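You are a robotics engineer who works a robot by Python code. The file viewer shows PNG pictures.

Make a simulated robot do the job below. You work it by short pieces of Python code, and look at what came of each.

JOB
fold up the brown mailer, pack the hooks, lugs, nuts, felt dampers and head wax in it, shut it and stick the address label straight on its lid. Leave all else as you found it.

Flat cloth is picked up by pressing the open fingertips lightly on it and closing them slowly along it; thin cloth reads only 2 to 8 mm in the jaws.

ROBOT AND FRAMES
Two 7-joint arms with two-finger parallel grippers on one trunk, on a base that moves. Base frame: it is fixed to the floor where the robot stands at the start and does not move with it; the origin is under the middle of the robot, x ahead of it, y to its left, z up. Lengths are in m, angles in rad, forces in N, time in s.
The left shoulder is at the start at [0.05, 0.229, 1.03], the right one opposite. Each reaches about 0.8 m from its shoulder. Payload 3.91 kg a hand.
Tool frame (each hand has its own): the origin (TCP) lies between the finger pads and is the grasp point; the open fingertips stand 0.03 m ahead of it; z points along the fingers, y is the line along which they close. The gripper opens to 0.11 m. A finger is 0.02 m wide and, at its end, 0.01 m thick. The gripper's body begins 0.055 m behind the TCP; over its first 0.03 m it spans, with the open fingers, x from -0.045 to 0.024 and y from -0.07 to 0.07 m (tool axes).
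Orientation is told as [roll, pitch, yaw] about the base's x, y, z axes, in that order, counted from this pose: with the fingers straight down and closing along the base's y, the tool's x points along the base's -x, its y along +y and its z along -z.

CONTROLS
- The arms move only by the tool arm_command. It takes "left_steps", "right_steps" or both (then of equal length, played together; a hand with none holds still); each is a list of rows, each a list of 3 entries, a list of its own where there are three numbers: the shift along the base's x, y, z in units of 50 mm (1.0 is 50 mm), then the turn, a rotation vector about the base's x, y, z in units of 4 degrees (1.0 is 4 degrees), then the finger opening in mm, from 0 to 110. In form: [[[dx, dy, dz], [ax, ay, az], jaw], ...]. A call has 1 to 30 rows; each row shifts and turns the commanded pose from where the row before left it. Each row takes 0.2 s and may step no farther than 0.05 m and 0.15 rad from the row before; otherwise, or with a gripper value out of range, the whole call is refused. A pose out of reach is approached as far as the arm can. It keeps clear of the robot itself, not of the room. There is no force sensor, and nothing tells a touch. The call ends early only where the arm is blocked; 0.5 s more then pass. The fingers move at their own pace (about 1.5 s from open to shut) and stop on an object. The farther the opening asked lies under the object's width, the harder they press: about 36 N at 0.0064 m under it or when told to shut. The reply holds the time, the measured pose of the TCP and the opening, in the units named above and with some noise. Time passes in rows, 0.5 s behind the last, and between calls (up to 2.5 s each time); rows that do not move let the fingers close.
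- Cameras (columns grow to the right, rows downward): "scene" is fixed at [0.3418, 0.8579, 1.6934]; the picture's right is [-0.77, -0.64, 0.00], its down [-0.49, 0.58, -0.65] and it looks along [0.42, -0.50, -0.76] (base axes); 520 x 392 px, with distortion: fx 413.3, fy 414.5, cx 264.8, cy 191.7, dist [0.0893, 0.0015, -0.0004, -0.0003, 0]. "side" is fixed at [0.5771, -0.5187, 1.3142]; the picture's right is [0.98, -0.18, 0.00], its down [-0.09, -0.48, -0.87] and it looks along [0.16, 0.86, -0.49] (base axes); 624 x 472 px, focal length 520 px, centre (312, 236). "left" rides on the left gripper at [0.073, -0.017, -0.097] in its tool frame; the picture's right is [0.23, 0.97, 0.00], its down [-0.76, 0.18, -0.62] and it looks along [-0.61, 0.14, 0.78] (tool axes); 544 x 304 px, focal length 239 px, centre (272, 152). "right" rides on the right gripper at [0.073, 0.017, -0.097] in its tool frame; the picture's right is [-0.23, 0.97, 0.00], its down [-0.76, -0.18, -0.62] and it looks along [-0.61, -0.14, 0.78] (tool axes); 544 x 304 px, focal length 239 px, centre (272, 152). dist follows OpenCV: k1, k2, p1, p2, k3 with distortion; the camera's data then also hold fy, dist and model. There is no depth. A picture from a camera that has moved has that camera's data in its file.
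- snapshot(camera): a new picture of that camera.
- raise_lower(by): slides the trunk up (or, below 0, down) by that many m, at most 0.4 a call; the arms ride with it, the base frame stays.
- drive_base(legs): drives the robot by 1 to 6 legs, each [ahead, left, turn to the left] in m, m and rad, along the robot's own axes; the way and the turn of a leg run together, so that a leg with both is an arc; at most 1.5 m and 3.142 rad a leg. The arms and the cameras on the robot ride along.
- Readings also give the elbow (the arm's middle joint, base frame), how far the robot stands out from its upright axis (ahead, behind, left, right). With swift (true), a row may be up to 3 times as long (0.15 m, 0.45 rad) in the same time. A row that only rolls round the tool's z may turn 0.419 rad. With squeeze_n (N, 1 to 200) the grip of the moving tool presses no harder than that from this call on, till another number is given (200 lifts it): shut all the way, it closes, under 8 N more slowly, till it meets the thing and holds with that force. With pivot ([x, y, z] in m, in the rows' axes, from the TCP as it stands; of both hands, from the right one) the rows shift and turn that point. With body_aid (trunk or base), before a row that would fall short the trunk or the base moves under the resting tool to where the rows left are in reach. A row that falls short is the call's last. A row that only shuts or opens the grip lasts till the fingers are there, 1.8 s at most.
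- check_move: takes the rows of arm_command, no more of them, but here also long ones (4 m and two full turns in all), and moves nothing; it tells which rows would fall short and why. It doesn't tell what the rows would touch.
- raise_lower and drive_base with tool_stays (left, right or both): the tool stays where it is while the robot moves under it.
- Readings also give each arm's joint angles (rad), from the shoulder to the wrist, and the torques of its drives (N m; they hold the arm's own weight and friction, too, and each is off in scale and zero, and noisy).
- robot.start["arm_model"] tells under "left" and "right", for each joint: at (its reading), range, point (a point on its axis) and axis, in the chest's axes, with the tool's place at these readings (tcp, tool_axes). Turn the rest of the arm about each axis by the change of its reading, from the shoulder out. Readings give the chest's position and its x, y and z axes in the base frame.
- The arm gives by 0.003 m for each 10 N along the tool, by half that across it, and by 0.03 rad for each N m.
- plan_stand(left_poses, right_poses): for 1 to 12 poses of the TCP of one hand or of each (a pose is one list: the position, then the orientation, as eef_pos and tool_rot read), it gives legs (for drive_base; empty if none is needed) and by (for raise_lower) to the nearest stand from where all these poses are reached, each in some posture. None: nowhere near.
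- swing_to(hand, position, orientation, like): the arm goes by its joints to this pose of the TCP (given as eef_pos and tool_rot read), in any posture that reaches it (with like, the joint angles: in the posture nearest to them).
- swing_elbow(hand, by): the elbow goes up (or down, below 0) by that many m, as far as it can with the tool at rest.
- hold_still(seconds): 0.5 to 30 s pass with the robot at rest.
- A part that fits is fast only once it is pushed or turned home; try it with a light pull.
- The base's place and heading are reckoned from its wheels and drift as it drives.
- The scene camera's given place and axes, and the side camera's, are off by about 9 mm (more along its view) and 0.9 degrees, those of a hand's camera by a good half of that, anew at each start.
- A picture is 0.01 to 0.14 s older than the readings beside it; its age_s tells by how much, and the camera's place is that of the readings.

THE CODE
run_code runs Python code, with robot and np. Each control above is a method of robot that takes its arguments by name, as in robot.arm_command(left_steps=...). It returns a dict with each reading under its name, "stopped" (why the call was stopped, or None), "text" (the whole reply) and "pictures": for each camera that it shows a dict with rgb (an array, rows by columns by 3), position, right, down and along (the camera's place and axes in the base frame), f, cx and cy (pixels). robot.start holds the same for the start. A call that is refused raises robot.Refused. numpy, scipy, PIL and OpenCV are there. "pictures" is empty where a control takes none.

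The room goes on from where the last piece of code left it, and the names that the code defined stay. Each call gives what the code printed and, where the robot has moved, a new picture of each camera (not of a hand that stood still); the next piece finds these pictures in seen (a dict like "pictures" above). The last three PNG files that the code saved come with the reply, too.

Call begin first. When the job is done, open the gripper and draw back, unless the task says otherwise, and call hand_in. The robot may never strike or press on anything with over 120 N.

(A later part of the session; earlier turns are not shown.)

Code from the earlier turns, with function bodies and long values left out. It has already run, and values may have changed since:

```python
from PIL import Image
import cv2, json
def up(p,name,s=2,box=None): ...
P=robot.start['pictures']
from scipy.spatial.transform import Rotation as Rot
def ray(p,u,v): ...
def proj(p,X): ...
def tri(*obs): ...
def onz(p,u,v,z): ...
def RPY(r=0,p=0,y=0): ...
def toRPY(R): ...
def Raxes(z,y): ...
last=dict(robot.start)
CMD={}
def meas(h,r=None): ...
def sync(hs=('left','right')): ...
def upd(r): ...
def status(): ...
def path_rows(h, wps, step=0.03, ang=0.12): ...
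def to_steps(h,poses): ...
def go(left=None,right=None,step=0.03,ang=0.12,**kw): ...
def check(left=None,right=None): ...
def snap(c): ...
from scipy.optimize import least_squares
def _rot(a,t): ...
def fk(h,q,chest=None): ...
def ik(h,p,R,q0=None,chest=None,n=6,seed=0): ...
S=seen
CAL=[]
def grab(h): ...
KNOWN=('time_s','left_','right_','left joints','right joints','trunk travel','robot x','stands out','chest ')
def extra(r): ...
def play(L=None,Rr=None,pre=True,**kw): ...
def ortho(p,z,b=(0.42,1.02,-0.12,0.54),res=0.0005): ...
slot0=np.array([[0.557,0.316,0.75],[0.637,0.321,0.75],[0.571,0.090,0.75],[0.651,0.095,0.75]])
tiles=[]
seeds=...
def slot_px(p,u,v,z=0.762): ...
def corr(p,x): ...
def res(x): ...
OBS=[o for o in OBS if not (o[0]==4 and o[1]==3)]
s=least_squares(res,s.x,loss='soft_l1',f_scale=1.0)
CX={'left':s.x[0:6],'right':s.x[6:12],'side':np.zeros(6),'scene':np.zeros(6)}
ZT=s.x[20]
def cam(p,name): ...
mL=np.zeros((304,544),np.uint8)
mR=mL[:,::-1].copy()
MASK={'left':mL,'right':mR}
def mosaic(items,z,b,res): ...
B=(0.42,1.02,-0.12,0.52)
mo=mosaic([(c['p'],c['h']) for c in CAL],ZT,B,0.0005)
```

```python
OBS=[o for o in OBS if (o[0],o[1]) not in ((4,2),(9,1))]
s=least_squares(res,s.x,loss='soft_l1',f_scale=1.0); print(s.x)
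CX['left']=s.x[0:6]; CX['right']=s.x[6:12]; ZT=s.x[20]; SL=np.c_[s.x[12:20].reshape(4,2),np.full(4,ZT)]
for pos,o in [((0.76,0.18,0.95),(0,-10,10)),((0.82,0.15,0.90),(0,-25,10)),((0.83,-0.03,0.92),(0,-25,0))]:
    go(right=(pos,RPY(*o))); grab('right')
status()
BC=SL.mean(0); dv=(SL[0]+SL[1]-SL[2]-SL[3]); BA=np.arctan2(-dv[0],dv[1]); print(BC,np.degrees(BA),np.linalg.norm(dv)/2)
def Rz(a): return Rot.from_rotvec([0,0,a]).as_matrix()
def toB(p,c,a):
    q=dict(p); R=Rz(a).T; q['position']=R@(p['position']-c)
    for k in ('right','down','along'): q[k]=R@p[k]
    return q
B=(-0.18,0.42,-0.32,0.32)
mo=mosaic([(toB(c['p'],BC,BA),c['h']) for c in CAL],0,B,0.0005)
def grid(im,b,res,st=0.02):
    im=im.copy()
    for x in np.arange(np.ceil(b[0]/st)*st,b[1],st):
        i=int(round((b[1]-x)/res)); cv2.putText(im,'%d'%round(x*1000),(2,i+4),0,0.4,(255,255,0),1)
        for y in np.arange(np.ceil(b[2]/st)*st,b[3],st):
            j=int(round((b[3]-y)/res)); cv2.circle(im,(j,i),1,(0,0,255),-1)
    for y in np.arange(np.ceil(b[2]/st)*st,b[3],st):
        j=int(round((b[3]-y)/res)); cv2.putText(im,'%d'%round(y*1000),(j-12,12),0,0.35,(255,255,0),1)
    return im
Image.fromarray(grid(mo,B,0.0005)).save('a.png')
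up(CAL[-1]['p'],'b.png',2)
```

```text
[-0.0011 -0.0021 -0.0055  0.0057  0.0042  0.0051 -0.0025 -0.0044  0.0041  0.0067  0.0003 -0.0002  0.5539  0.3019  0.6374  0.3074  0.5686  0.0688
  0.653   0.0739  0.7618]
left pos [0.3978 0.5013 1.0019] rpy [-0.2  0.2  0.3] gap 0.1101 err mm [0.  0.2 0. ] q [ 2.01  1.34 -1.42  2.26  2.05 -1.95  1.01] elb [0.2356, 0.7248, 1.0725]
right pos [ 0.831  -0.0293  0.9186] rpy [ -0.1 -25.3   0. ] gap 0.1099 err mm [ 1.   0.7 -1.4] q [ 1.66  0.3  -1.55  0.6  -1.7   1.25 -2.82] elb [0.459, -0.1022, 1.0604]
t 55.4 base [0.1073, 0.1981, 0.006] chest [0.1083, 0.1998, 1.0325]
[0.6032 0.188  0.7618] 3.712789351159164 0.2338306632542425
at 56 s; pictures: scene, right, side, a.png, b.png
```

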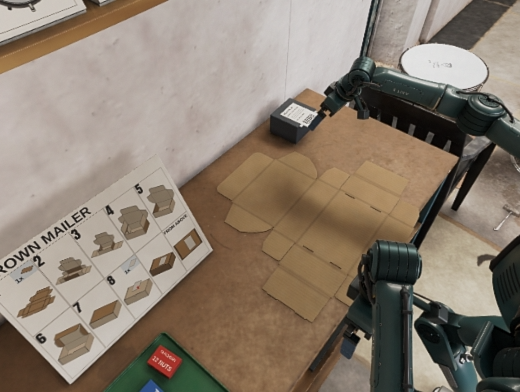

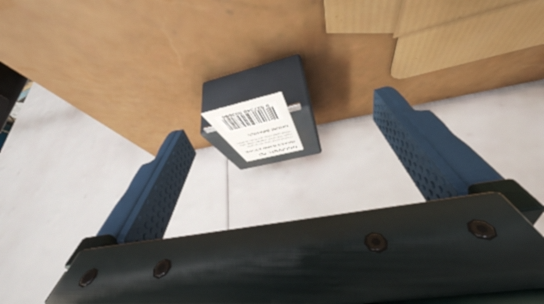

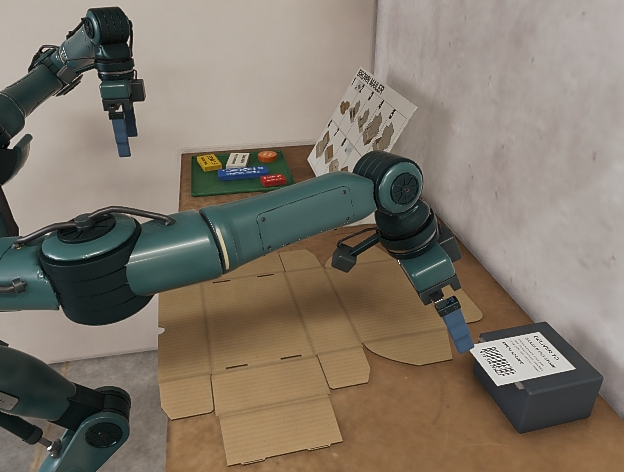

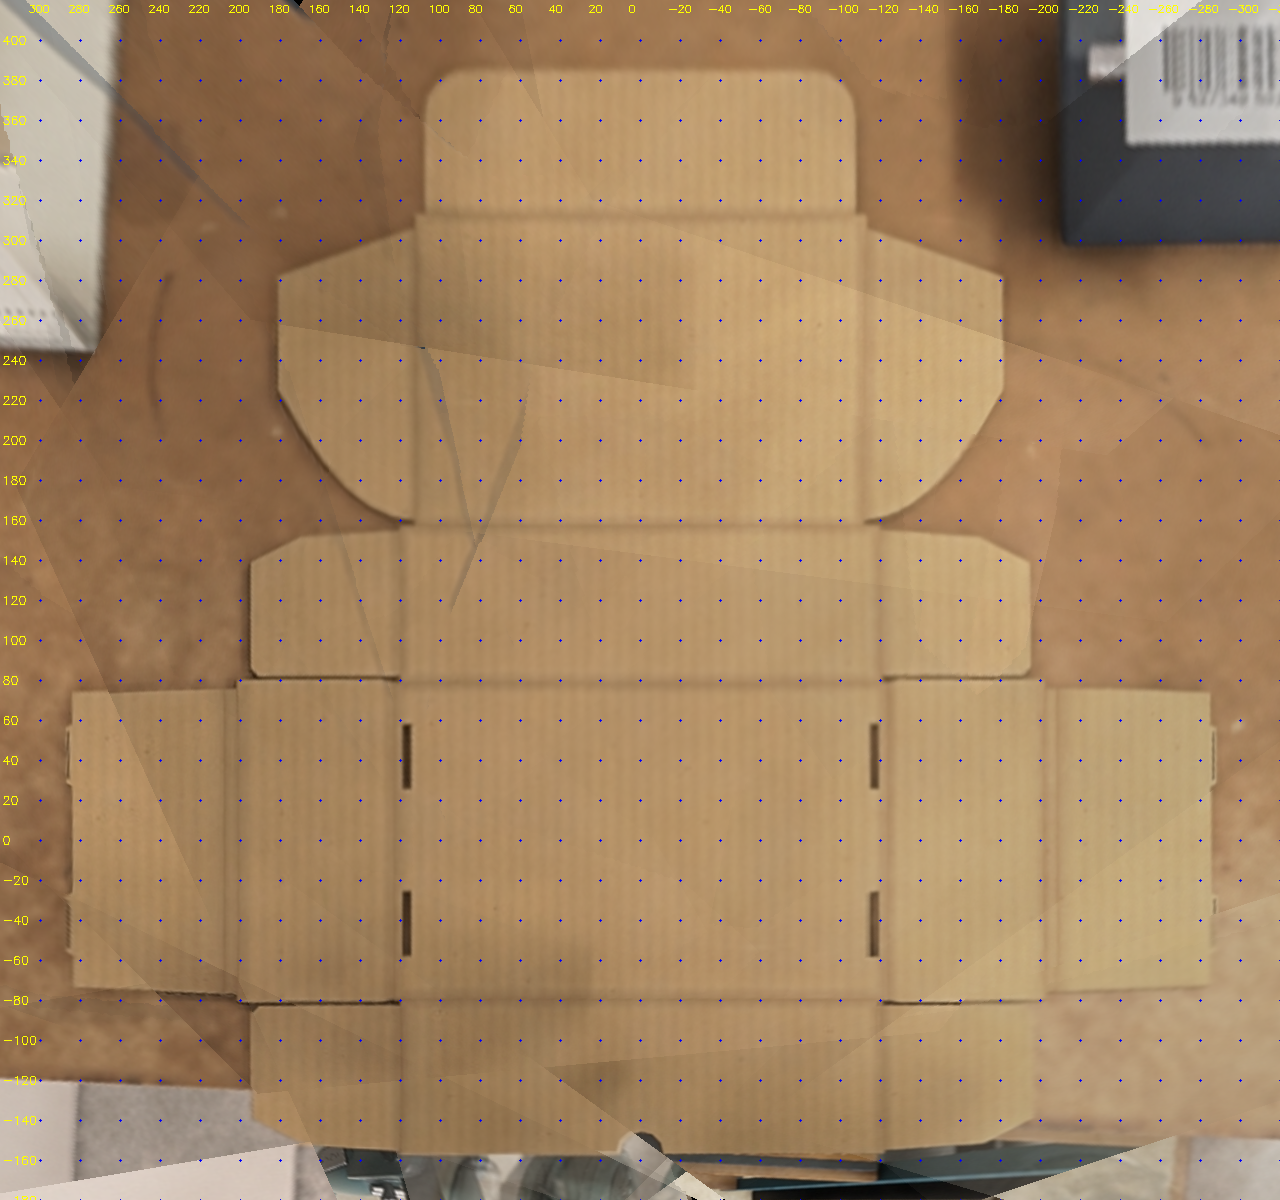

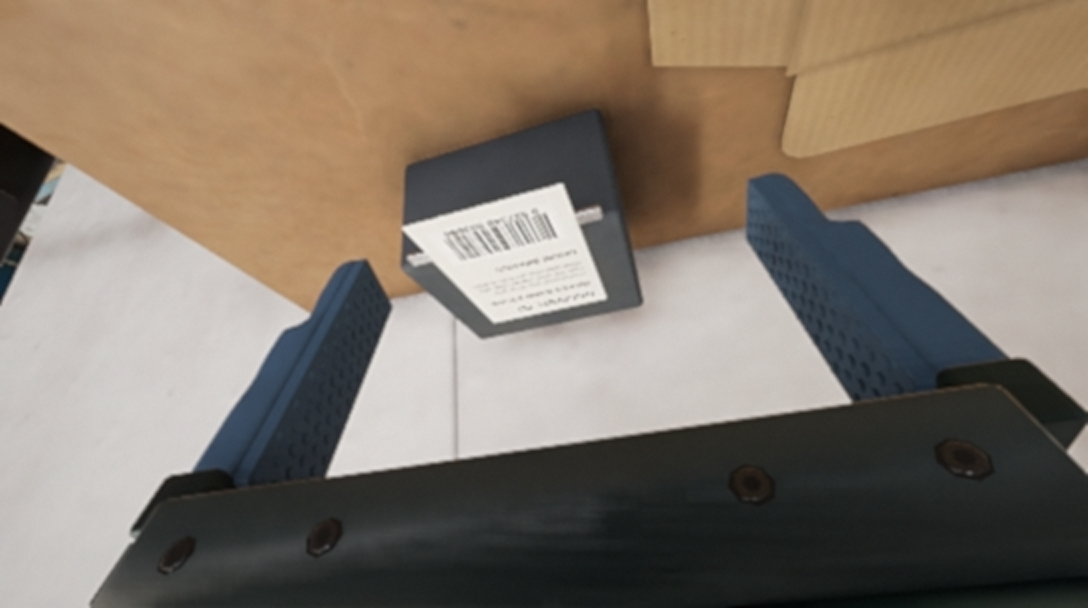

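```python
def W(u,v,w=0,c=None,a=None):
    c=BC if c is None else c; a=BA if a is None else a
    return c+Rz(a)@np.array([u,v,w])/1000
clk={'side':(2.5,[((498,603),(-73,284)),((668,583),(74,284)),((568,1164),(-73,-285)),((857,1104),(74,-285)),((998,648),(312,112)),((1122,818),(312,-113)),((1131,898),(282,-181)),((554,704),(-42,117)),((663,688),(42,117)),((592,916),(-42,-117)),((727,892),(42,-117))]),
'scene':(3,[((935,966),(-73,284)),((787,866),(74,284)),((1228,541),(-73,-285)),((1098,482),(74,-285)),((697,603),(312,112)),((828,478),(312,-113)),((673,665),(282,181)),((886,455),(282,-181)),((1007,796),(-42,117)),((925,747),(42,117)),((1127,626),(-42,-117)),((1049,587),(42,-117))])}
for n,(sc,L) in clk.items():
    f=lambda x: np.r_[np.concatenate([proj(corr(P[n],x),W(*b))[0]-np.array(a)/sc for a,b in L])/0.5,x[:3]/.012,x[3:]/.016]
    s2=least_squares(f,np.zeros(6),loss='soft_l1'); CX[n]=s2.x; print(n,s2.x,(f(s2.x)[:-6]*.5).round(1))
# hinged model (mm). angles in deg
def panels(A):
    g=lambda k:np.radians(A.get(k,0))
    def T(pt,ax,t):
        M=np.eye(4); M[:3,:3]=_rot(np.array(ax,float),t); pt=np.array(pt,float); M[:3,3]=pt-M[:3,:3]@pt; return M
    rect=lambda u0,u1,v0,v1:[(u0,v0),(u1,v0),(u1,v1),(u0,v1)]
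    out={}; I=np.eye(4)
    out['base']=(I,rect(-79,78.5,-124,124))
    F=T((-79,0,0),(0,1,0),g('F')); out['F']=(F,rect(-157,-79,-120,120))
    Bk=T((78.5,0,0),(0,-1,0),g('B')); out['B']=(Bk,rect(78.5,157.5,-120,120))
    Ld=Bk@T((157.5,0,0),(0,-1,0),g('lid')); out['lid']=(Ld,rect(157.5,312,-112,112))
    out['tuck']=(Ld@T((312,0,0),(0,-1,0),g('tuck')),[(312,-108),(370,-108),(386,-92),(386,92),(370,108),(312,108)])
    for s_,n in ((1,'L'),(-1,'R')):
        m=lambda L:[(u,s_*v) for u,v in L]
        out['F'+n]=(F@T((0,s_*120,0),(s_,0,0),g('F'+n)),m([(-82,120),(-82,195),(-139,195),(-152,170),(-155,120)]))
        out['B'+n]=(Bk@T((0,s_*120,0),(s_,0,0),g('B'+n)),m([(82,120),(82,195),(139,195),(152,170),(155,120)]))
        out['W'+n]=(Ld@T((0,s_*112,0),(s_,0,0),g('W'+n)),m([(160,112),(166,132),(185,155),(225,181),(282,181),(305,112)]))
        Sd=T((0,s_*124,0),(s_,0,0),g('S'+n)); out['S'+n]=(Sd,m(rect(-81,80,124,202)))
        Sp=Sd@T((0,s_*202,0),(s_,0,0),g('P'+n)); out['P'+n]=(Sp,m(rect(-76,76,202,209)))
        out['I'+n]=(Sp@T((0,s_*209,0),(s_,0,0),g('I'+n)),m([(-76,209),(76,209),(74,284),(-74,284)]))
    return out
def ppt(A,name,u,v,w=0): return (panels(A)[name][0]@np.array([u,v,w,1.]))[:3]
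def overlay(p,name,A,s=2,box=None,only=None,tips=True):
    q=cam(p,name); im=cv2.resize(p['rgb'],None,fx=s,fy=s,interpolation=cv2.INTER_CUBIC)
    if A is not None:
      for k,(M,pl) in panels(A).items():
        if only and k not in only: continue
        X=np.array([W(*(M@np.array([u,v,0,1.]))[:3]) for u,v in pl])
        if ((X-q['position'])@q['along']).min()<0.02: continue
        cv2.polylines(im,[np.round((proj(q,X)*s-.5)*16).astype(np.int32)],True,(0,255,255),1,cv2.LINE_AA,4)
    if tips:
      for h in ('left','right'):
        pp,R=meas(h); g=last[h+'_finger_gap']/2
        for sg in (1,-1):
            X=np.array([pp+R@np.array([x,sg*y,.03]) for x,y in ((-.01,g),(.01,g),(.01,g+.01),(-.01,g+.01))])
            if ((X-q['position'])@q['along']).min()<0.02: continue
            cv2.polylines(im,[np.round((proj(q,X)*s-.5)*16).astype(np.int32)],True,(255,0,0),1,cv2.LINE_AA,4)
    if box: im=im[int(box[1]*s):int(box[3]*s),int(box[0]*s):int(box[2]*s)]
    return im
def save(im,n): Image.fromarray(np.ascontiguousarray(im)).save(n)
save(overlay(seen['side'],'side',{},2.5),'a.png'); save(overlay(seen['scene'],'scene',{},4,(200,70,470,340)),'b.png')
```

```text
side [ 0.0006  0.0036 -0.0117  0.0036 -0.0002  0.0001] [ 0.3 -0.2 -0.1 -0.3  0.2 -0.1 -0.2 -0.5 -1.4 -0.3  0.9  1.1  0.1 -0.2 -0.2  0.   0.2  0.4 -0.5  0.3  0.   0.5]
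scene [-0.0023 -0.0011 -0.0161  0.0142  0.0096 -0.007 ] [ 0.3 -0.1 -0.3 -0.8  0.2 -0.2  0.3 -0.5 -0.3  0.8 -0.2 -0.1  0.5  0.  -0.3 -0.2 -0.2  0.1 -0.1  0.1 -0.1  0.8  0.3  0.6]
at 56 s; pictures: a.png, b.png
```

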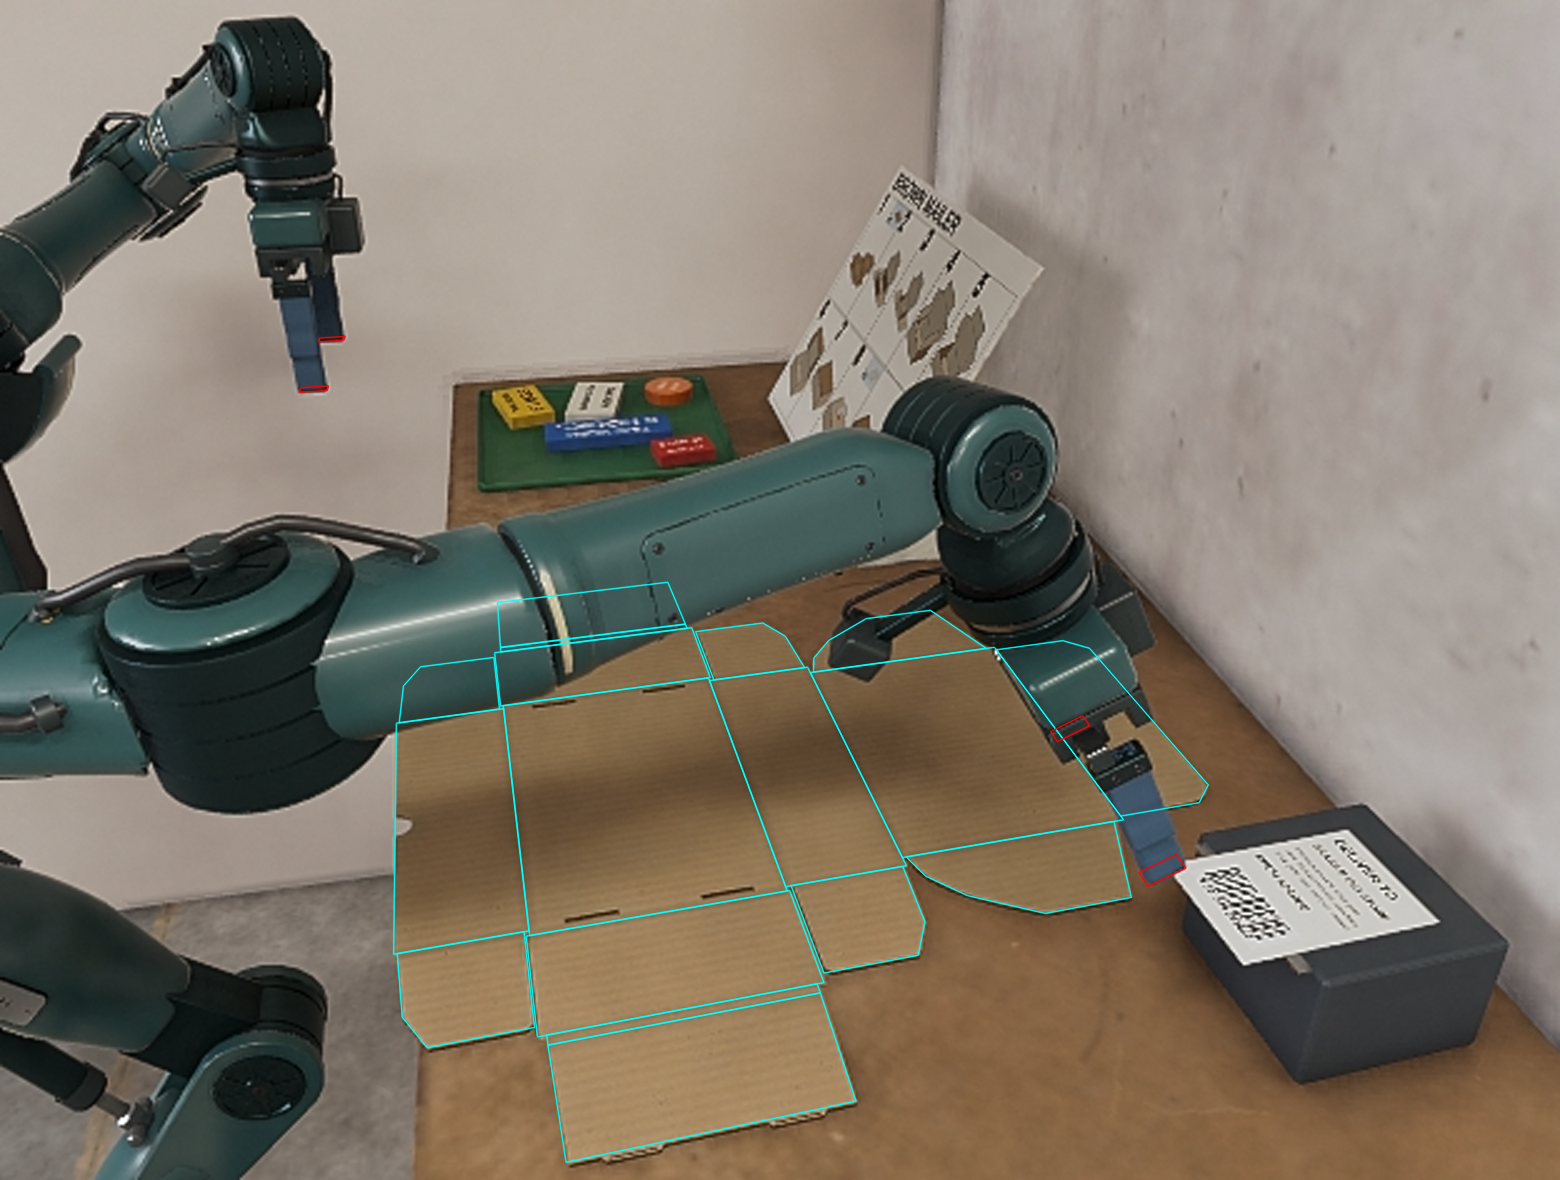

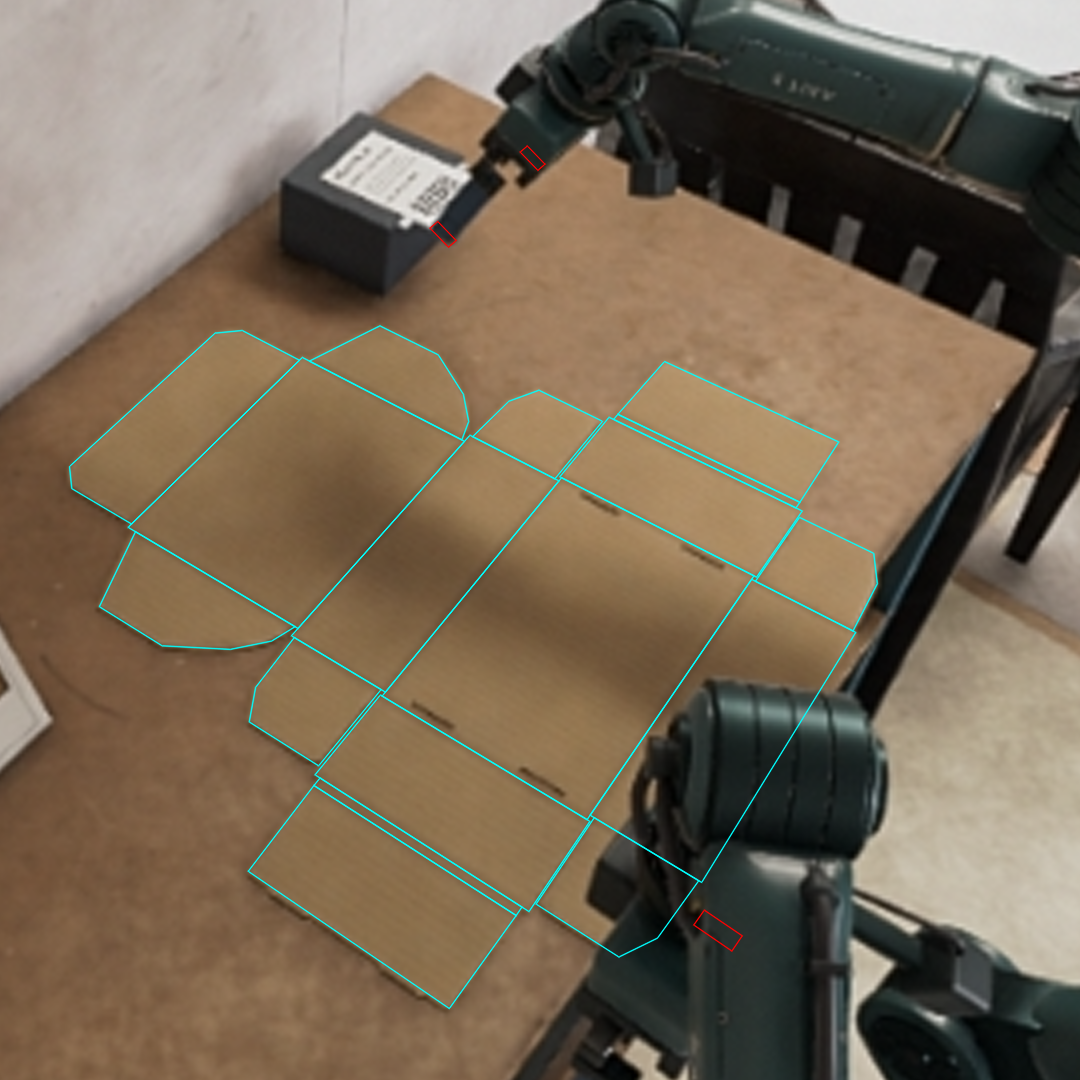

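```python
def hand_boxes(h,gap):
    g=gap/2; sy=1 if h=='right' else -1
    b={'f+':(-10,10,g,g+10,5,30),'f-':(-10,10,-g-10,-g,5,30),'F+':(-13,13,g,g+15,-55,5),'F-':(-13,13,-g-15,-g,-55,5),
       'rail':(-24,24,-max(60,g+18),max(60,g+18),-80,-55),'body':(-28,28,-60,60,-120,-80),'conn':(-48,-28,-25,25,-122,-80),'wrist':(-40,40,-40,40,-232,-120),
       'cam':(66,96,sy*17-22,sy*17+22,-122,-92),'stalk':(30,75,sy*12-10,sy*12+10,-142,-112)}
    return b
def draw_hand(im,q,h,s):
    pp,R=meas(h)
    for k,b in hand_boxes(h,last[h+'_finger_gap']*1000).items():
        C=np.array([[x,y,z] for x in b[0:2] for y in b[2:4] for z in b[4:6]])/1000; uv=proj(q,C@R.T+pp)*s
        for i in range(8):
            for d in (1,2,4):
                if not i&d: cv2.line(im,tuple(np.round(uv[i]).astype(int).tolist()),tuple(np.round(uv[i|d]).astype(int).tolist()),(255,255,0),1,cv2.LINE_AA)
    return im
go(right=[([0.70,0.0,0.97],RPY(0,-10,0),0),([0.62,0.0,0.98],RPY(0,0,-10),0)])
p=snap('side'); a=draw_hand(overlay(p,'side',None,3,tips=False),cam(p,'side'),'right',3)[0:1000,400:1100]
a0=overlay(p,'side',None,3,tips=False)[0:1000,400:1100]
go(right=([0.62,0.0,0.98],RPY(0,0,-100),0))
p=snap('side'); b=draw_hand(overlay(p,'side',None,3,tips=False),cam(p,'side'),'right',3)[0:1000,400:1100]
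b0=overlay(p,'side',None,3,tips=False)[0:1000,400:1100]
save(np.hstack([a,b]),'a.png'); save(np.hstack([a0,b0]),'b.png'); status()
```

```text
left pos [0.3978 0.5011 1.002 ] rpy [-0.1  0.2  0.3] gap 0.1101 err mm [0.  0.  0.1] q [ 2.02  1.34 -1.41  2.25  2.05 -1.95  1.02] elb [0.2354, 0.7243, 1.0719]
right pos [0.6212 0.0015 0.9794] rpy [   0.1   -0.4 -100.2] gap 0.0003 err mm [ 1.2  1.5 -0.6] q [ 1.89  0.64 -1.6   1.44 -1.34  1.76 -0.57] elb [0.4071, -0.2026, 1.1115]
t 61.2 base [0.1073, 0.1981, 0.006] chest [0.1077, 0.199, 1.0293]
at 61 s; pictures: scene, right, side, a.png, b.png
```

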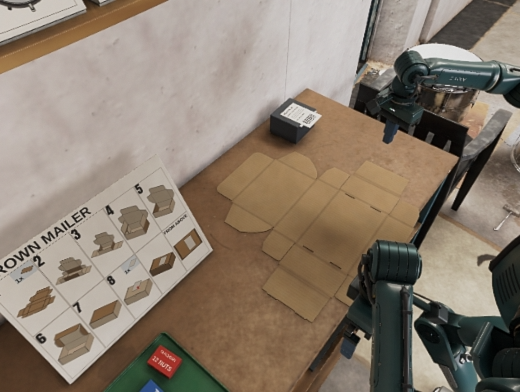

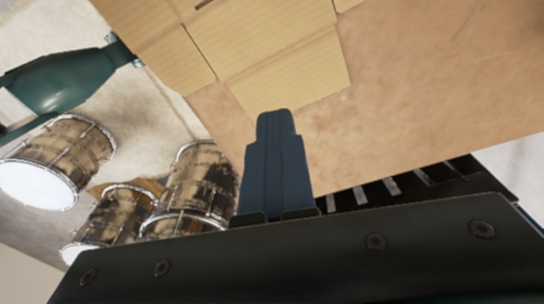

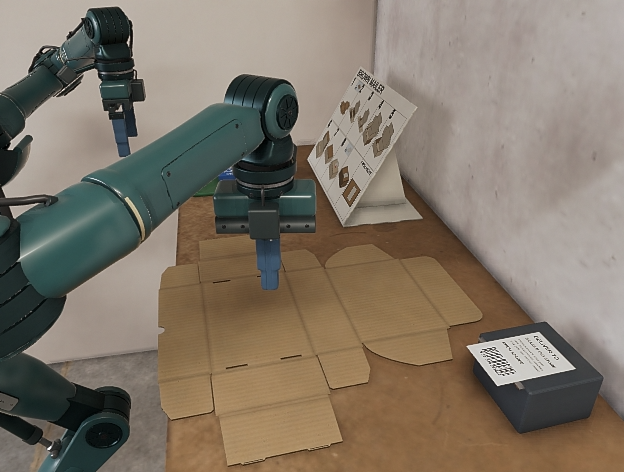

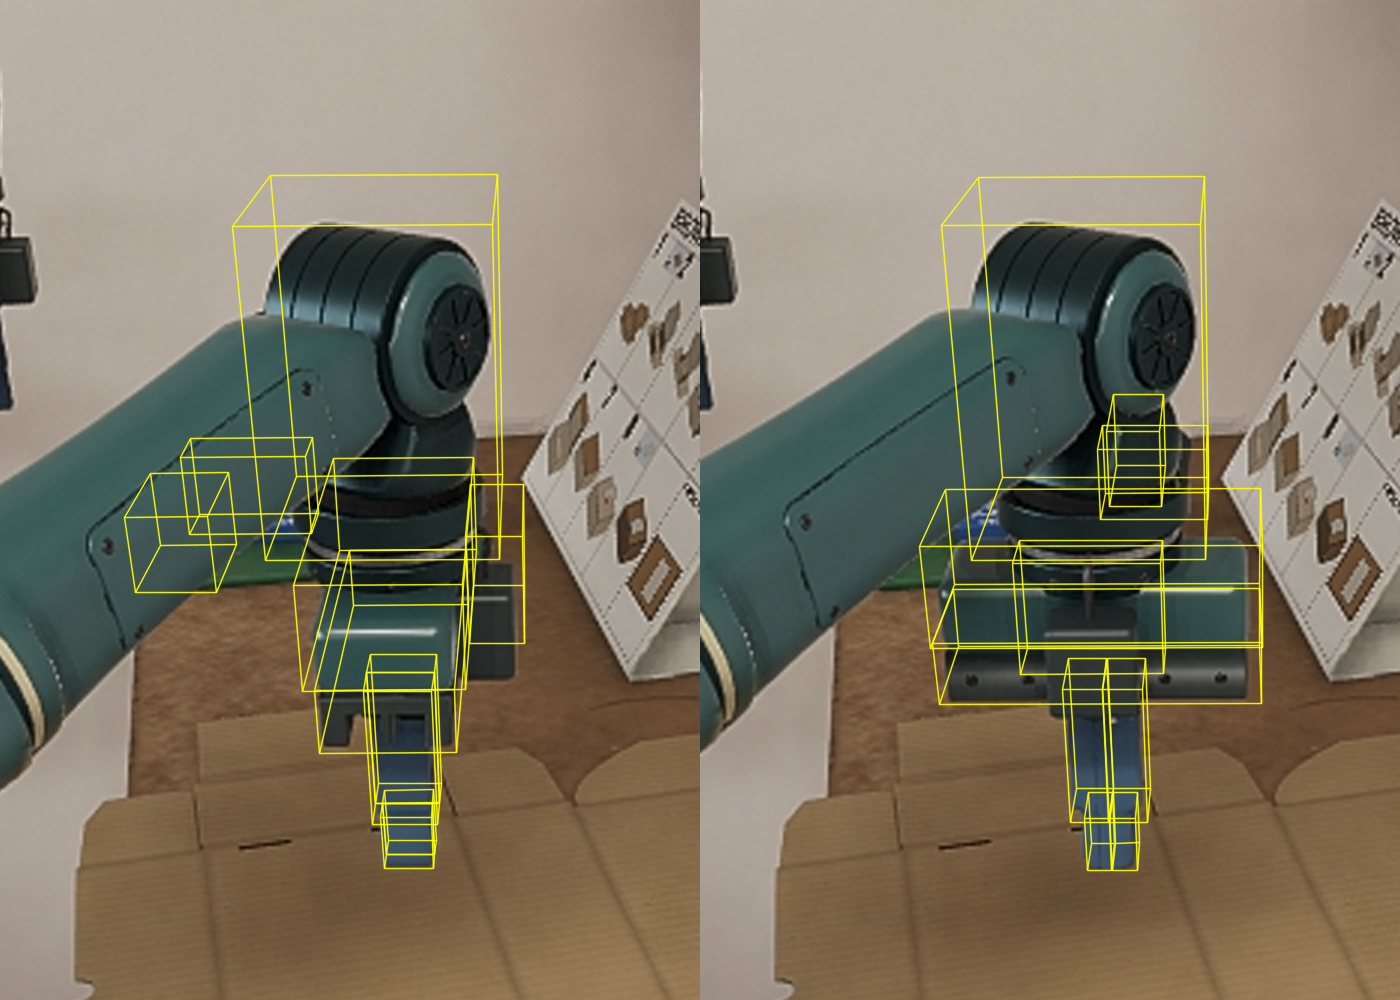

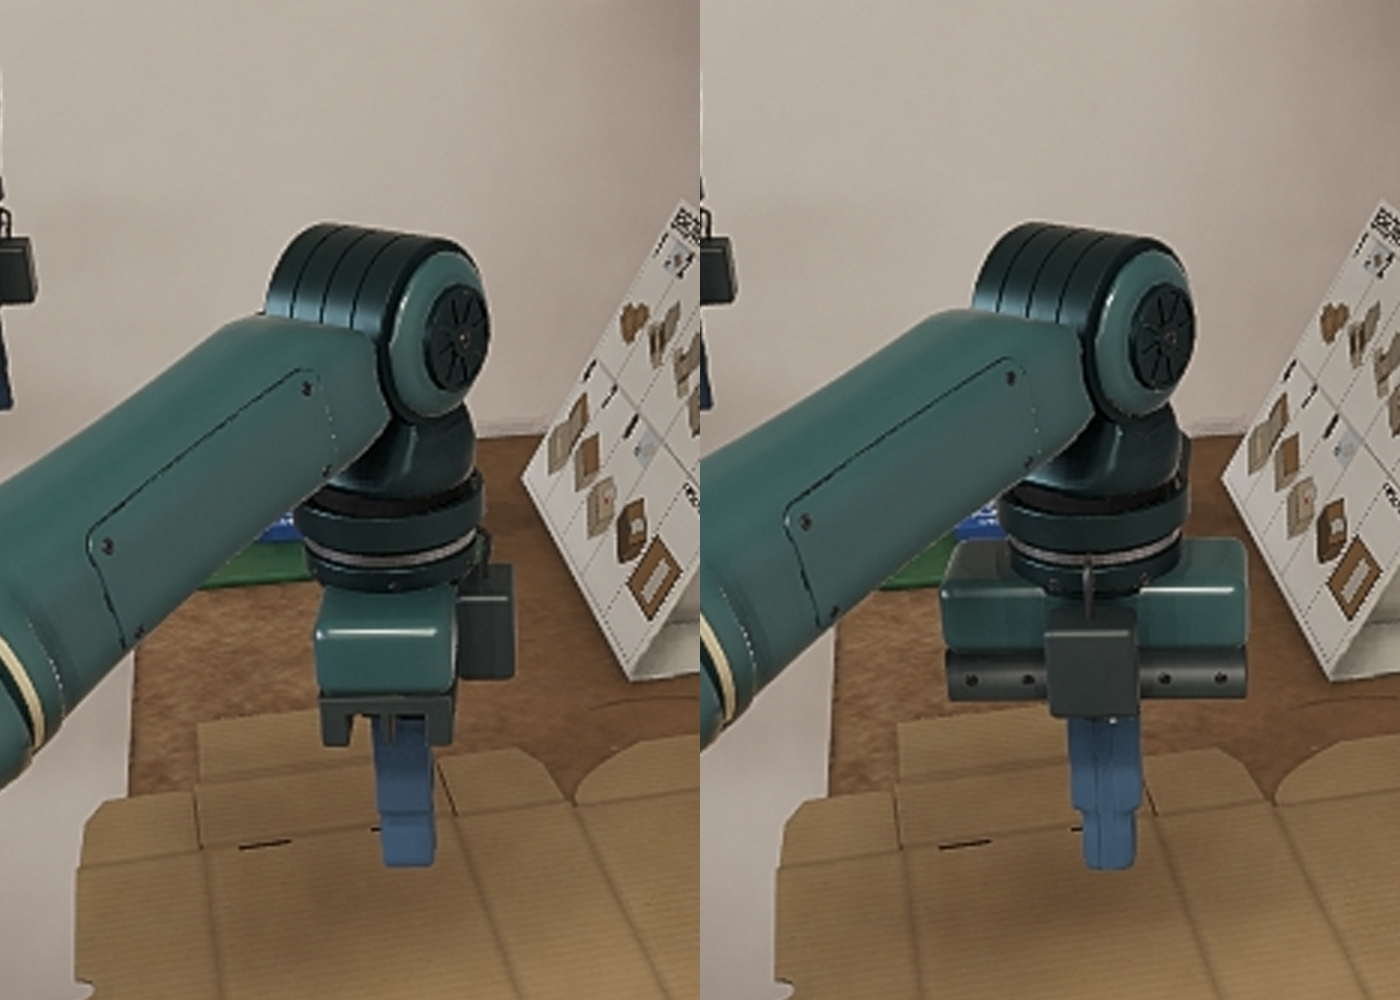

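```python
def hand_boxes(h,gap):
    g=gap/2; sy=1 if h=='right' else -1; w=max(56,g+15)
    return {'f+':(-10,10,g,g+10,5,30),'f-':(-10,10,-g-10,-g,5,30),'F+':(-12,12,g,g+14,-55,5),'F-':(-12,12,-g-14,-g,-55,5),
       'rail':(-24,24,-w,w,-72,-55),'body':(-25,25,-57,57,-102,-72),'conn':(-45,-25,-17,17,-97,-57),'wrist':(-35,35,-35,35,-225,-102),
       'cam':(64,96,sy*17-20,sy*17+20,-122,-90),'stalk':(30,75,sy*12-10,sy*12+10,-142,-110)}
def jac(h):
    p,R,J,A=fk(h,last[h+'_joint angles'])
    return np.vstack([np.cross(A,p-J).T,A.T])
def force(h,t0):
    dt=np.array(last[h+'_joint torques'])-t0; Jv=jac(h)[:3]
    return np.linalg.lstsq(Jv.T,dt,rcond=None)[0]   # force the tool puts on the world
def tipP(tip,R): return np.array(tip)-R[:,2]*0.03
def tipof(h): p,R=meas(h); return p+R[:,2]*0.03
def toU(X): return Rz(BA).T@(np.array(X)-BC)*1000
Rh=RPY(0,0,np.degrees(BA))
go(right=[(tipP(W(20,-40,100),Rh),Rh,0)])
go(right=[(tipP(W(20,-40,9),Rh),Rh,0)],step=0.02)
t0=np.array(last['right_joint torques'])
for w in np.arange(7.5,-8,-1.5):
    go(right=(tipP(W(20,-40,w),Rh),))
    F=force('right',t0); print(w,toU(tipof('right')).round(1),F.round(1),last['right_joint torques'],last['chest position'])
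    if F[2]<-9 or toU(tipof('right'))[2]-w>3: break
```

```text
7.5 [ 21.3 -39.4   8.1] [ 0.3  1.5 -1.9] [14.01, -0.48, 6.11, 0.09, 0.04, -0.06, -0.01] [0.1076, 0.1984, 1.0318]
6.0 [ 22.5 -38.9   5.8] [ 2.2  2.8 -3.8] [13.52, -0.95, 6.0, -0.55, -0.02, -0.1, -0.02] [0.1075, 0.1984, 1.0318]
4.5 [ 21.4 -40.3   4.4] [ 1.9  1.5 -2.6] [13.96, -0.21, 6.19, -0.58, 0.02, -0.08, -0.03] [0.1076, 0.1984, 1.0318]
3.0 [ 20.5 -39.9   3.6] [ 0.7  1.7 -2.3] [13.72, -0.38, 6.36, -0.04, 0.0, -0.09, -0.07] [0.1075, 0.1984, 1.0318]
1.5 [ 21.2 -41.7   3.4] [ 1.5  1.9 -2.8] [13.71, -0.42, 6.28, -0.32, -0.01, -0.1, -0.07] [0.1076, 0.1984, 1.0318]
0.0 [ 22.9 -40.3   0.8] [ 2.3  2.4 -4.7] [13.02, -0.55, 5.77, -0.55, -0.05, -0.18, -0.05] [0.1075, 0.1984, 1.0318]
-1.5 [ 22.9 -40.3   0.8] [ 2.4  3.5 -8.6] [11.04, -0.89, 5.15, -0.37, -0.08, -0.35, -0.08] [0.1072, 0.1984, 1.0319]
-3.0 [ 22.9 -40.3   0.7] [  2.7   3.4 -10.6] [10.17, -0.74, 4.52, -0.34, -0.17, -0.46, 0.0] [0.1081, 0.1996, 1.0325]
at 70 s; pictures: scene, right, side
```

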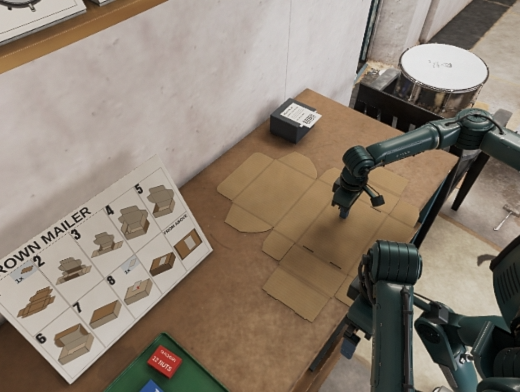

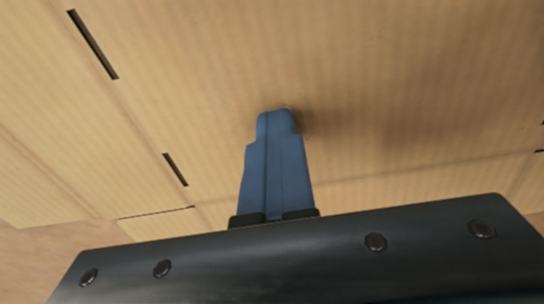

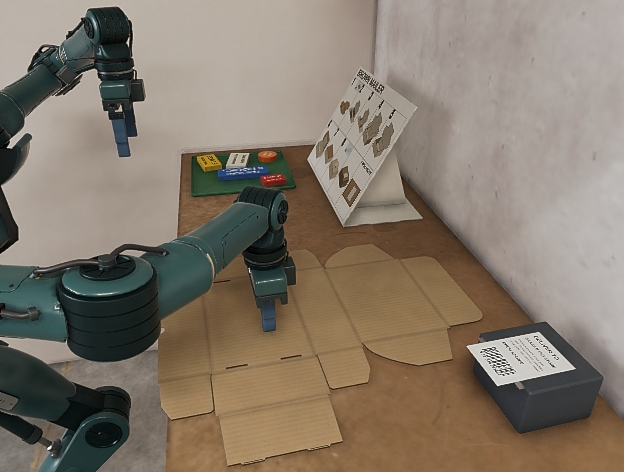

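```python
BC[2]=0.7622; ZTAB=0.760
from matplotlib.path import Path as MPath
```

```text
Traceback (most recent call last):
  File "code19", line 3, in <module>
    from matplotlib.path import Path as MPath
ModuleNotFoundError: No module named 'matplotlib'
at 70 s; pictures: none, as the robot has not moved
```

```python
def _samp(pl,d=5):
    pl=np.array(pl,float); pts=[]
    for i in range(len(pl)):
        a,b=pl[i],pl[(i+1)%len(pl)]; n=int(np.linalg.norm(b-a)/2.5)+1; pts+=[a+(b-a)*k/n for k in range(n)]
    for u in np.arange(pl[:,0].min(),pl[:,0].max(),d):
        for v in np.arange(pl[:,1].min(),pl[:,1].max(),d):
            if cv2.pointPolygonTest(pl.astype(np.float32),(float(u),float(v)),False)>0: pts.append((u,v))
    pts=np.array(pts); return np.c_[pts,np.zeros(len(pts)),np.ones(len(pts))]
SAMP={k:_samp(pl) for k,(M,pl) in panels({}).items()}
def sdf_hand(h,pose,X):
    p,R,j=pose; Y=(X-p)@R*1000; out={}
    for k,b in hand_boxes(h,j).items():
        c=np.array([b[0]+b[1],b[2]+b[3],b[4]+b[5]])/2; e=np.array([b[1]-b[0],b[3]-b[2],b[5]-b[4]])/2
        if k=='wrist':
            d=np.c_[np.hypot(Y[:,0],Y[:,1])-e[0],abs(Y[:,2]-c[2])-e[2]]
        else: d=abs(Y-c)-e
        out[k]=(np.linalg.norm(np.maximum(d,0),axis=1)+np.minimum(d.max(1),0)).min()
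    return out
def hand_pts(h,pose,d=10):
    p,R,j=pose; L=[]
    for k,b in hand_boxes(h,j).items():
        g=[np.linspace(b[2*i],b[2*i+1],int((b[2*i+1]-b[2*i])/d)+2) for i in range(3)]
        G=np.stack(np.meshgrid(*g),-1).reshape(-1,3)
        if k=='wrist':
            r=np.hypot(G[:,0],G[:,1]); G[:,:2]*=np.minimum(1,35/np.maximum(r,1e-6))[:,None]
        L.append(G)
    return np.vstack(L)/1000@R.T+p
def clear(h,pose,A,lim=12,other=None):
    out=[]
    for k,(M,pl) in panels(A).items():
        X=(SAMP[k]@M.T)[:,:3]/1000@Rz(BA).T+BC
        if np.linalg.norm(X-pose[0],axis=1).min()>0.26: continue
        d=sdf_hand(h,pose,X); b=min(d,key=d.get)
        if d[b]<lim: out.append('%s:%s %.0f'%(k,b,d[b]))
    H=hand_pts(h,pose); m=H[:,0]>0.465
    if m.any() and (H[m,2].min()-ZTAB)*1000<lim: out.append('table %.0f'%((H[m,2].min()-ZTAB)*1000))
    if other is not None:
        d=sdf_hand('left' if h=='right' else 'right',other,H); b=min(d,key=d.get)
        if d[b]<lim+20: out.append('OTHER:%s %.0f'%(b,d[b]))
    return out
def RB(r=0,p=0,y=0): return Rz(BA)@RPY(r,p,y)
def RZY(z,y): return Rz(BA)@Raxes(z,y)
def TP(u,v,w,R,j=0): return (tipP(W(u,v,w),R),R,j)
def show(A=None,sb=(120,130,520,472),cb=(190,90,450,350),hands=()):
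    a=overlay(snap('side'),'side',A,2.4,sb); b=overlay(snap('scene'),'scene',A,3.0,cb)
    H=max(a.shape[0],b.shape[0]); pad=lambda x:np.pad(x,((0,H-x.shape[0]),(0,0),(0,0)))
    save(np.hstack([pad(a),pad(b)]),'a.png')
    for h in hands: save(overlay(snap(h),h,A,2,tips=False),h+'.png')
print('knee',tri((cam(seen['side'],'side'),105,428),(cam(S['scene'],'scene'),430,322)))
Hpose=TP(30,-25,-3,RB(30,0,0))
Rf=RB(0,-45,-25)
def arcF(phi,r=68,v=65): return TP(-79-r*np.cos(np.radians(phi)),v,r*np.sin(np.radians(phi)),Rf)
for phi in (-28,-15,0,30,60,90,110,125):
    print(phi,clear('left',arcF(phi),{'F':max(0,phi+10)},other=Hpose),clear('right',Hpose,{'F':max(0,phi+10)}))
check(left=[TP(-200,150,120,Rf),TP(-185,75,-30,Rf),arcF(-28),arcF(0),arcF(45),arcF(90),arcF(120)])
```

```text
knee (array([0.3111, 0.1677, 0.5642]), [0.01603672397772071, 0.01603672397772078])
-28 ['F:F+ -6', 'table -27'] ['base:f- -4', 'table -6']
-15 ['F:f- -4'] ['base:f- -4', 'table -6']
0 ['F:f- -5'] ['base:f- -4', 'table -6']
30 ['F:f+ -2'] ['base:f- -4', 'table -6']
60 ['F:f+ 1'] ['base:f- -4', 'table -6']
90 ['F:f+ 3'] ['base:f- -4', 'table -6']
110 ['F:f+ 6'] ['base:f- -4', 'table -6']
125 ['F:f+ 9'] ['base:f- -4', 'table -6']
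left hand would fall short: row 1, 2, 3, 4, 5, 6, 7 (row 1: joint 4 at its end (1 is at the shoulder); short by 0.134 m and 0.593 rad; another posture of the arm reaches the last pose; with body_aid the robot looks for a place from which the rows are in reach)
at 70 s; pictures: scene, side
```

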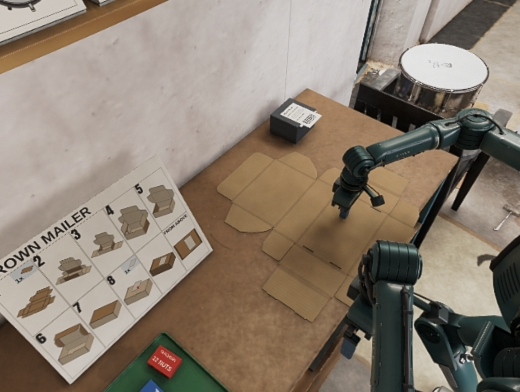

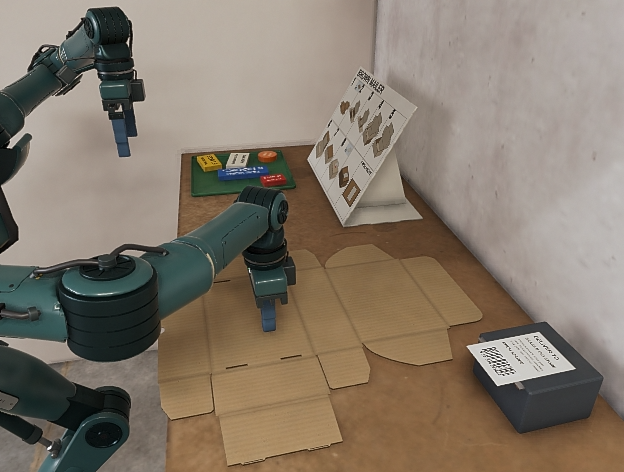

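```python
go(right=[TP(20,-40,40,Rh)])
r=upd(robot.raise_lower(by=0.12)); sync(); status()
go(right=[TP(30,-25,30,RB(30,0,0))])
Rf=RB(0,-45,-30)
def arcF(phi,r=68,v=65): return TP(-79-r*np.cos(np.radians(phi)),v,r*np.sin(np.radians(phi)),Rf)
st=TP(-150,65,-34,Rf)
print(clear('left',st,{}))
check(left=[TP(-170,130,160,Rf),TP(-190,85,30,Rf),TP(-185,85,-34,Rf),st,arcF(0),arcF(45),arcF(90),arcF(120)])
status()
```

```text
left pos [0.3989 0.5016 1.1202] rpy [-0.1  0.2  0.3] gap 0.1101 err mm [0. 0. 0.] q [ 2.03  1.34 -1.43  2.25  2.05 -1.95  1.01] elb [0.2356, 0.7245, 1.1899]
right pos [0.6261 0.1496 0.9527] rpy [ 0.  -0.3  3.7] gap 0.0003 err mm [0. 0. 0.] q [ 1.6   0.3  -1.64  1.35 -1.53  1.52 -2.15] elb [0.4629, -0.1007, 1.1546]
t 72.7 base [0.1074, 0.1981, 0.006] chest [0.1087, 0.199, 1.1499]
['F:F+ 1']
left hand would fall short: row 1, 2, 3, 4, 5, 6, 7, 8 (row 1: joint 4 at its end (1 is at the shoulder); short by 0.18 m and 0.646 rad; another posture of the arm reaches the last pose; with body_aid the robot looks for a place from which the rows are in reach)
left pos [0.398  0.5016 1.1213] rpy [-0.2  0.2  0.3] gap 0.1101 err mm [-0.9  0.   1.1] q [ 2.03  1.34 -1.43  2.25  2.05 -1.95  1.01] elb [0.2356, 0.7245, 1.1899]
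right pos [0.6369 0.1494 0.8193] rpy [30.3 -0.2  3.7] gap 0.0003 err mm [ 1.2 -0.6  1.1] q [ 1.2   0.45 -1.5   1.24 -1.42  1.05 -2.55] elb [0.4283, -0.1462, 1.0459]
t 74.2 base [0.1073, 0.1981, 0.006] chest [0.1085, 0.1989, 1.15]
at 74 s; pictures: scene, right, left, side
```

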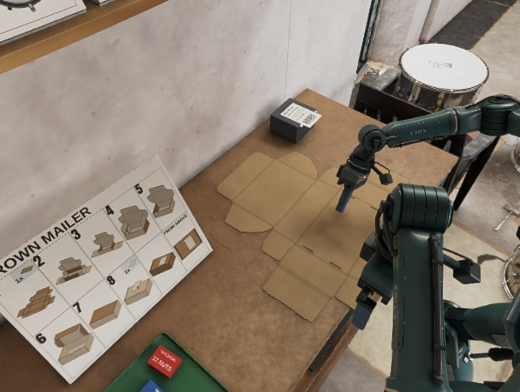

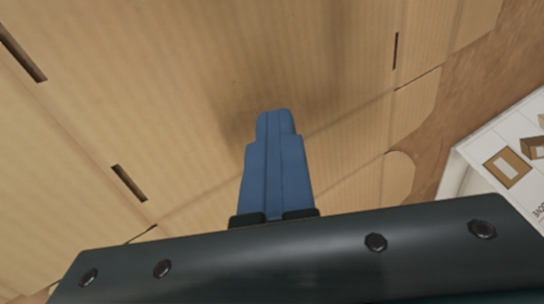

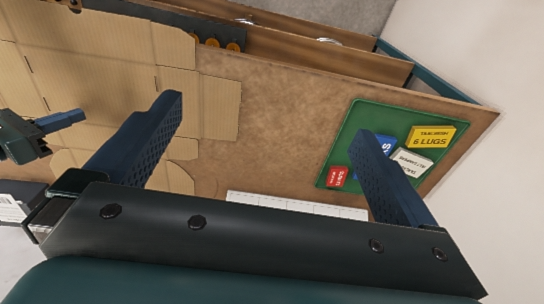

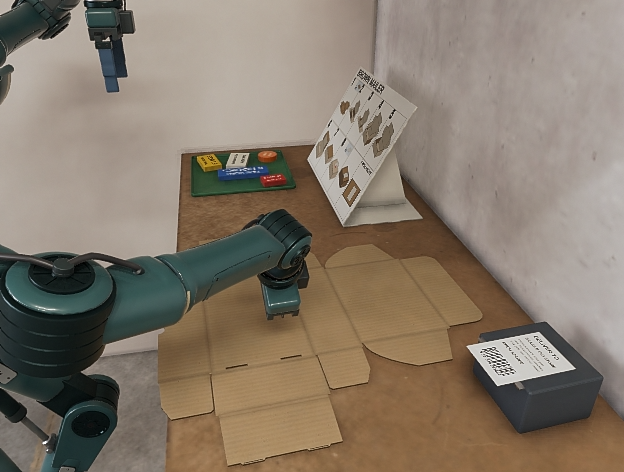

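```python
def wd(h,pose):
    p,R=pose[:2]; c=np.array(last['chest position']); sh=c+np.array(last['chest axes']).T@np.array([.05,.229 if h=='left' else -.229,0])
    return round(float(np.linalg.norm(p-R[:,2]*.19-sh)),3)
wp=[TP(-140,150,90,RB(0,0,-20)),TP(-185,85,25,RB(0,-25,-30)),TP(-185,85,-34,Rf),st]
print([wd('left',w) for w in wp+[arcF(0),arcF(45),arcF(90),arcF(120)]])
check(left=wp+[arcF(0),arcF(45),arcF(90),arcF(120)])
```

```text
[0.322, 0.269, 0.307, 0.328, 0.302, 0.279, 0.298, 0.328]
every row is in reach
at 74 s; pictures: scene, side
```

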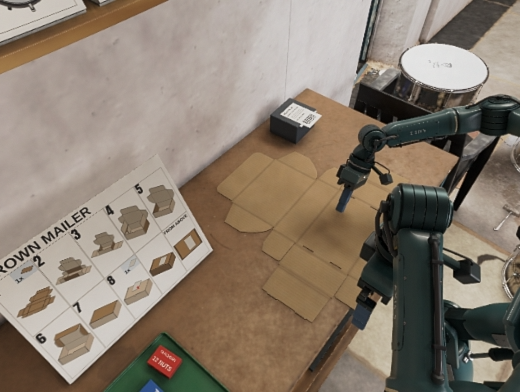

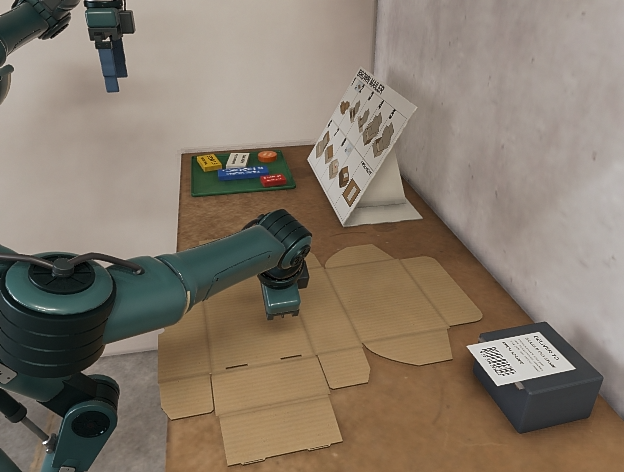

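```python
def press(h,lag=5,maxd=14,d=(0,0,-1),st=2.0):
    d=np.array(d,float); t0=np.array(last[h+'_joint torques']); tot=0
    while tot<maxd:
        go(**{h:(CMD[h][0]+d*st/1000,)}); tot+=st
        e=(CMD[h][0]-meas(h)[0])@d*1000
        if e>=lag: break
    print(h,'press: tip',toU(tipof(h)).round(1),'lag %.1f'%e,'F',force(h,t0).round(1))
go(left=wp[:3])
go(right=[TP(30,-25,8,RB(30,0,0))],step=0.015)
press('right',5.5)
go(left=[st],step=0.012)
tl0=np.array(last['left_joint torques'])
go(left=[TP(-149,65,-15,Rf),arcF(0,69),arcF(15)],step=0.008)
print(force('left',tl0)); status(); show({'F':25})
```

```text
right press: tip [ 30.5 -25.8   4.6] lag 6.5 F [  4.7   5.7 -13.4]
[ 2.4773 -0.9153  2.2005]
left pos [0.4341 0.2534 0.8003] rpy [  0.5 -45.  -26.8] gap 0.0 err mm [-1.5  0.5 -0.7] q [ 1.12  0.59 -2.08  2.28 -0.05 -1.3   1.66] elb [0.3929, 0.589, 1.0275]
right pos [0.6379 0.1505 0.7955] rpy [30.3 -0.3  3.6] gap 0.0003 err mm [2.2 0.5 9.3] q [ 1.15  0.42 -1.5   1.18 -1.43  1.01 -2.6 ] elb [0.4241, -0.1367, 1.0353]
t 84.5 base [0.1073, 0.1981, 0.006] chest [0.1065, 0.1983, 1.1498]
at 85 s; pictures: scene, right, left, side, a.png
```

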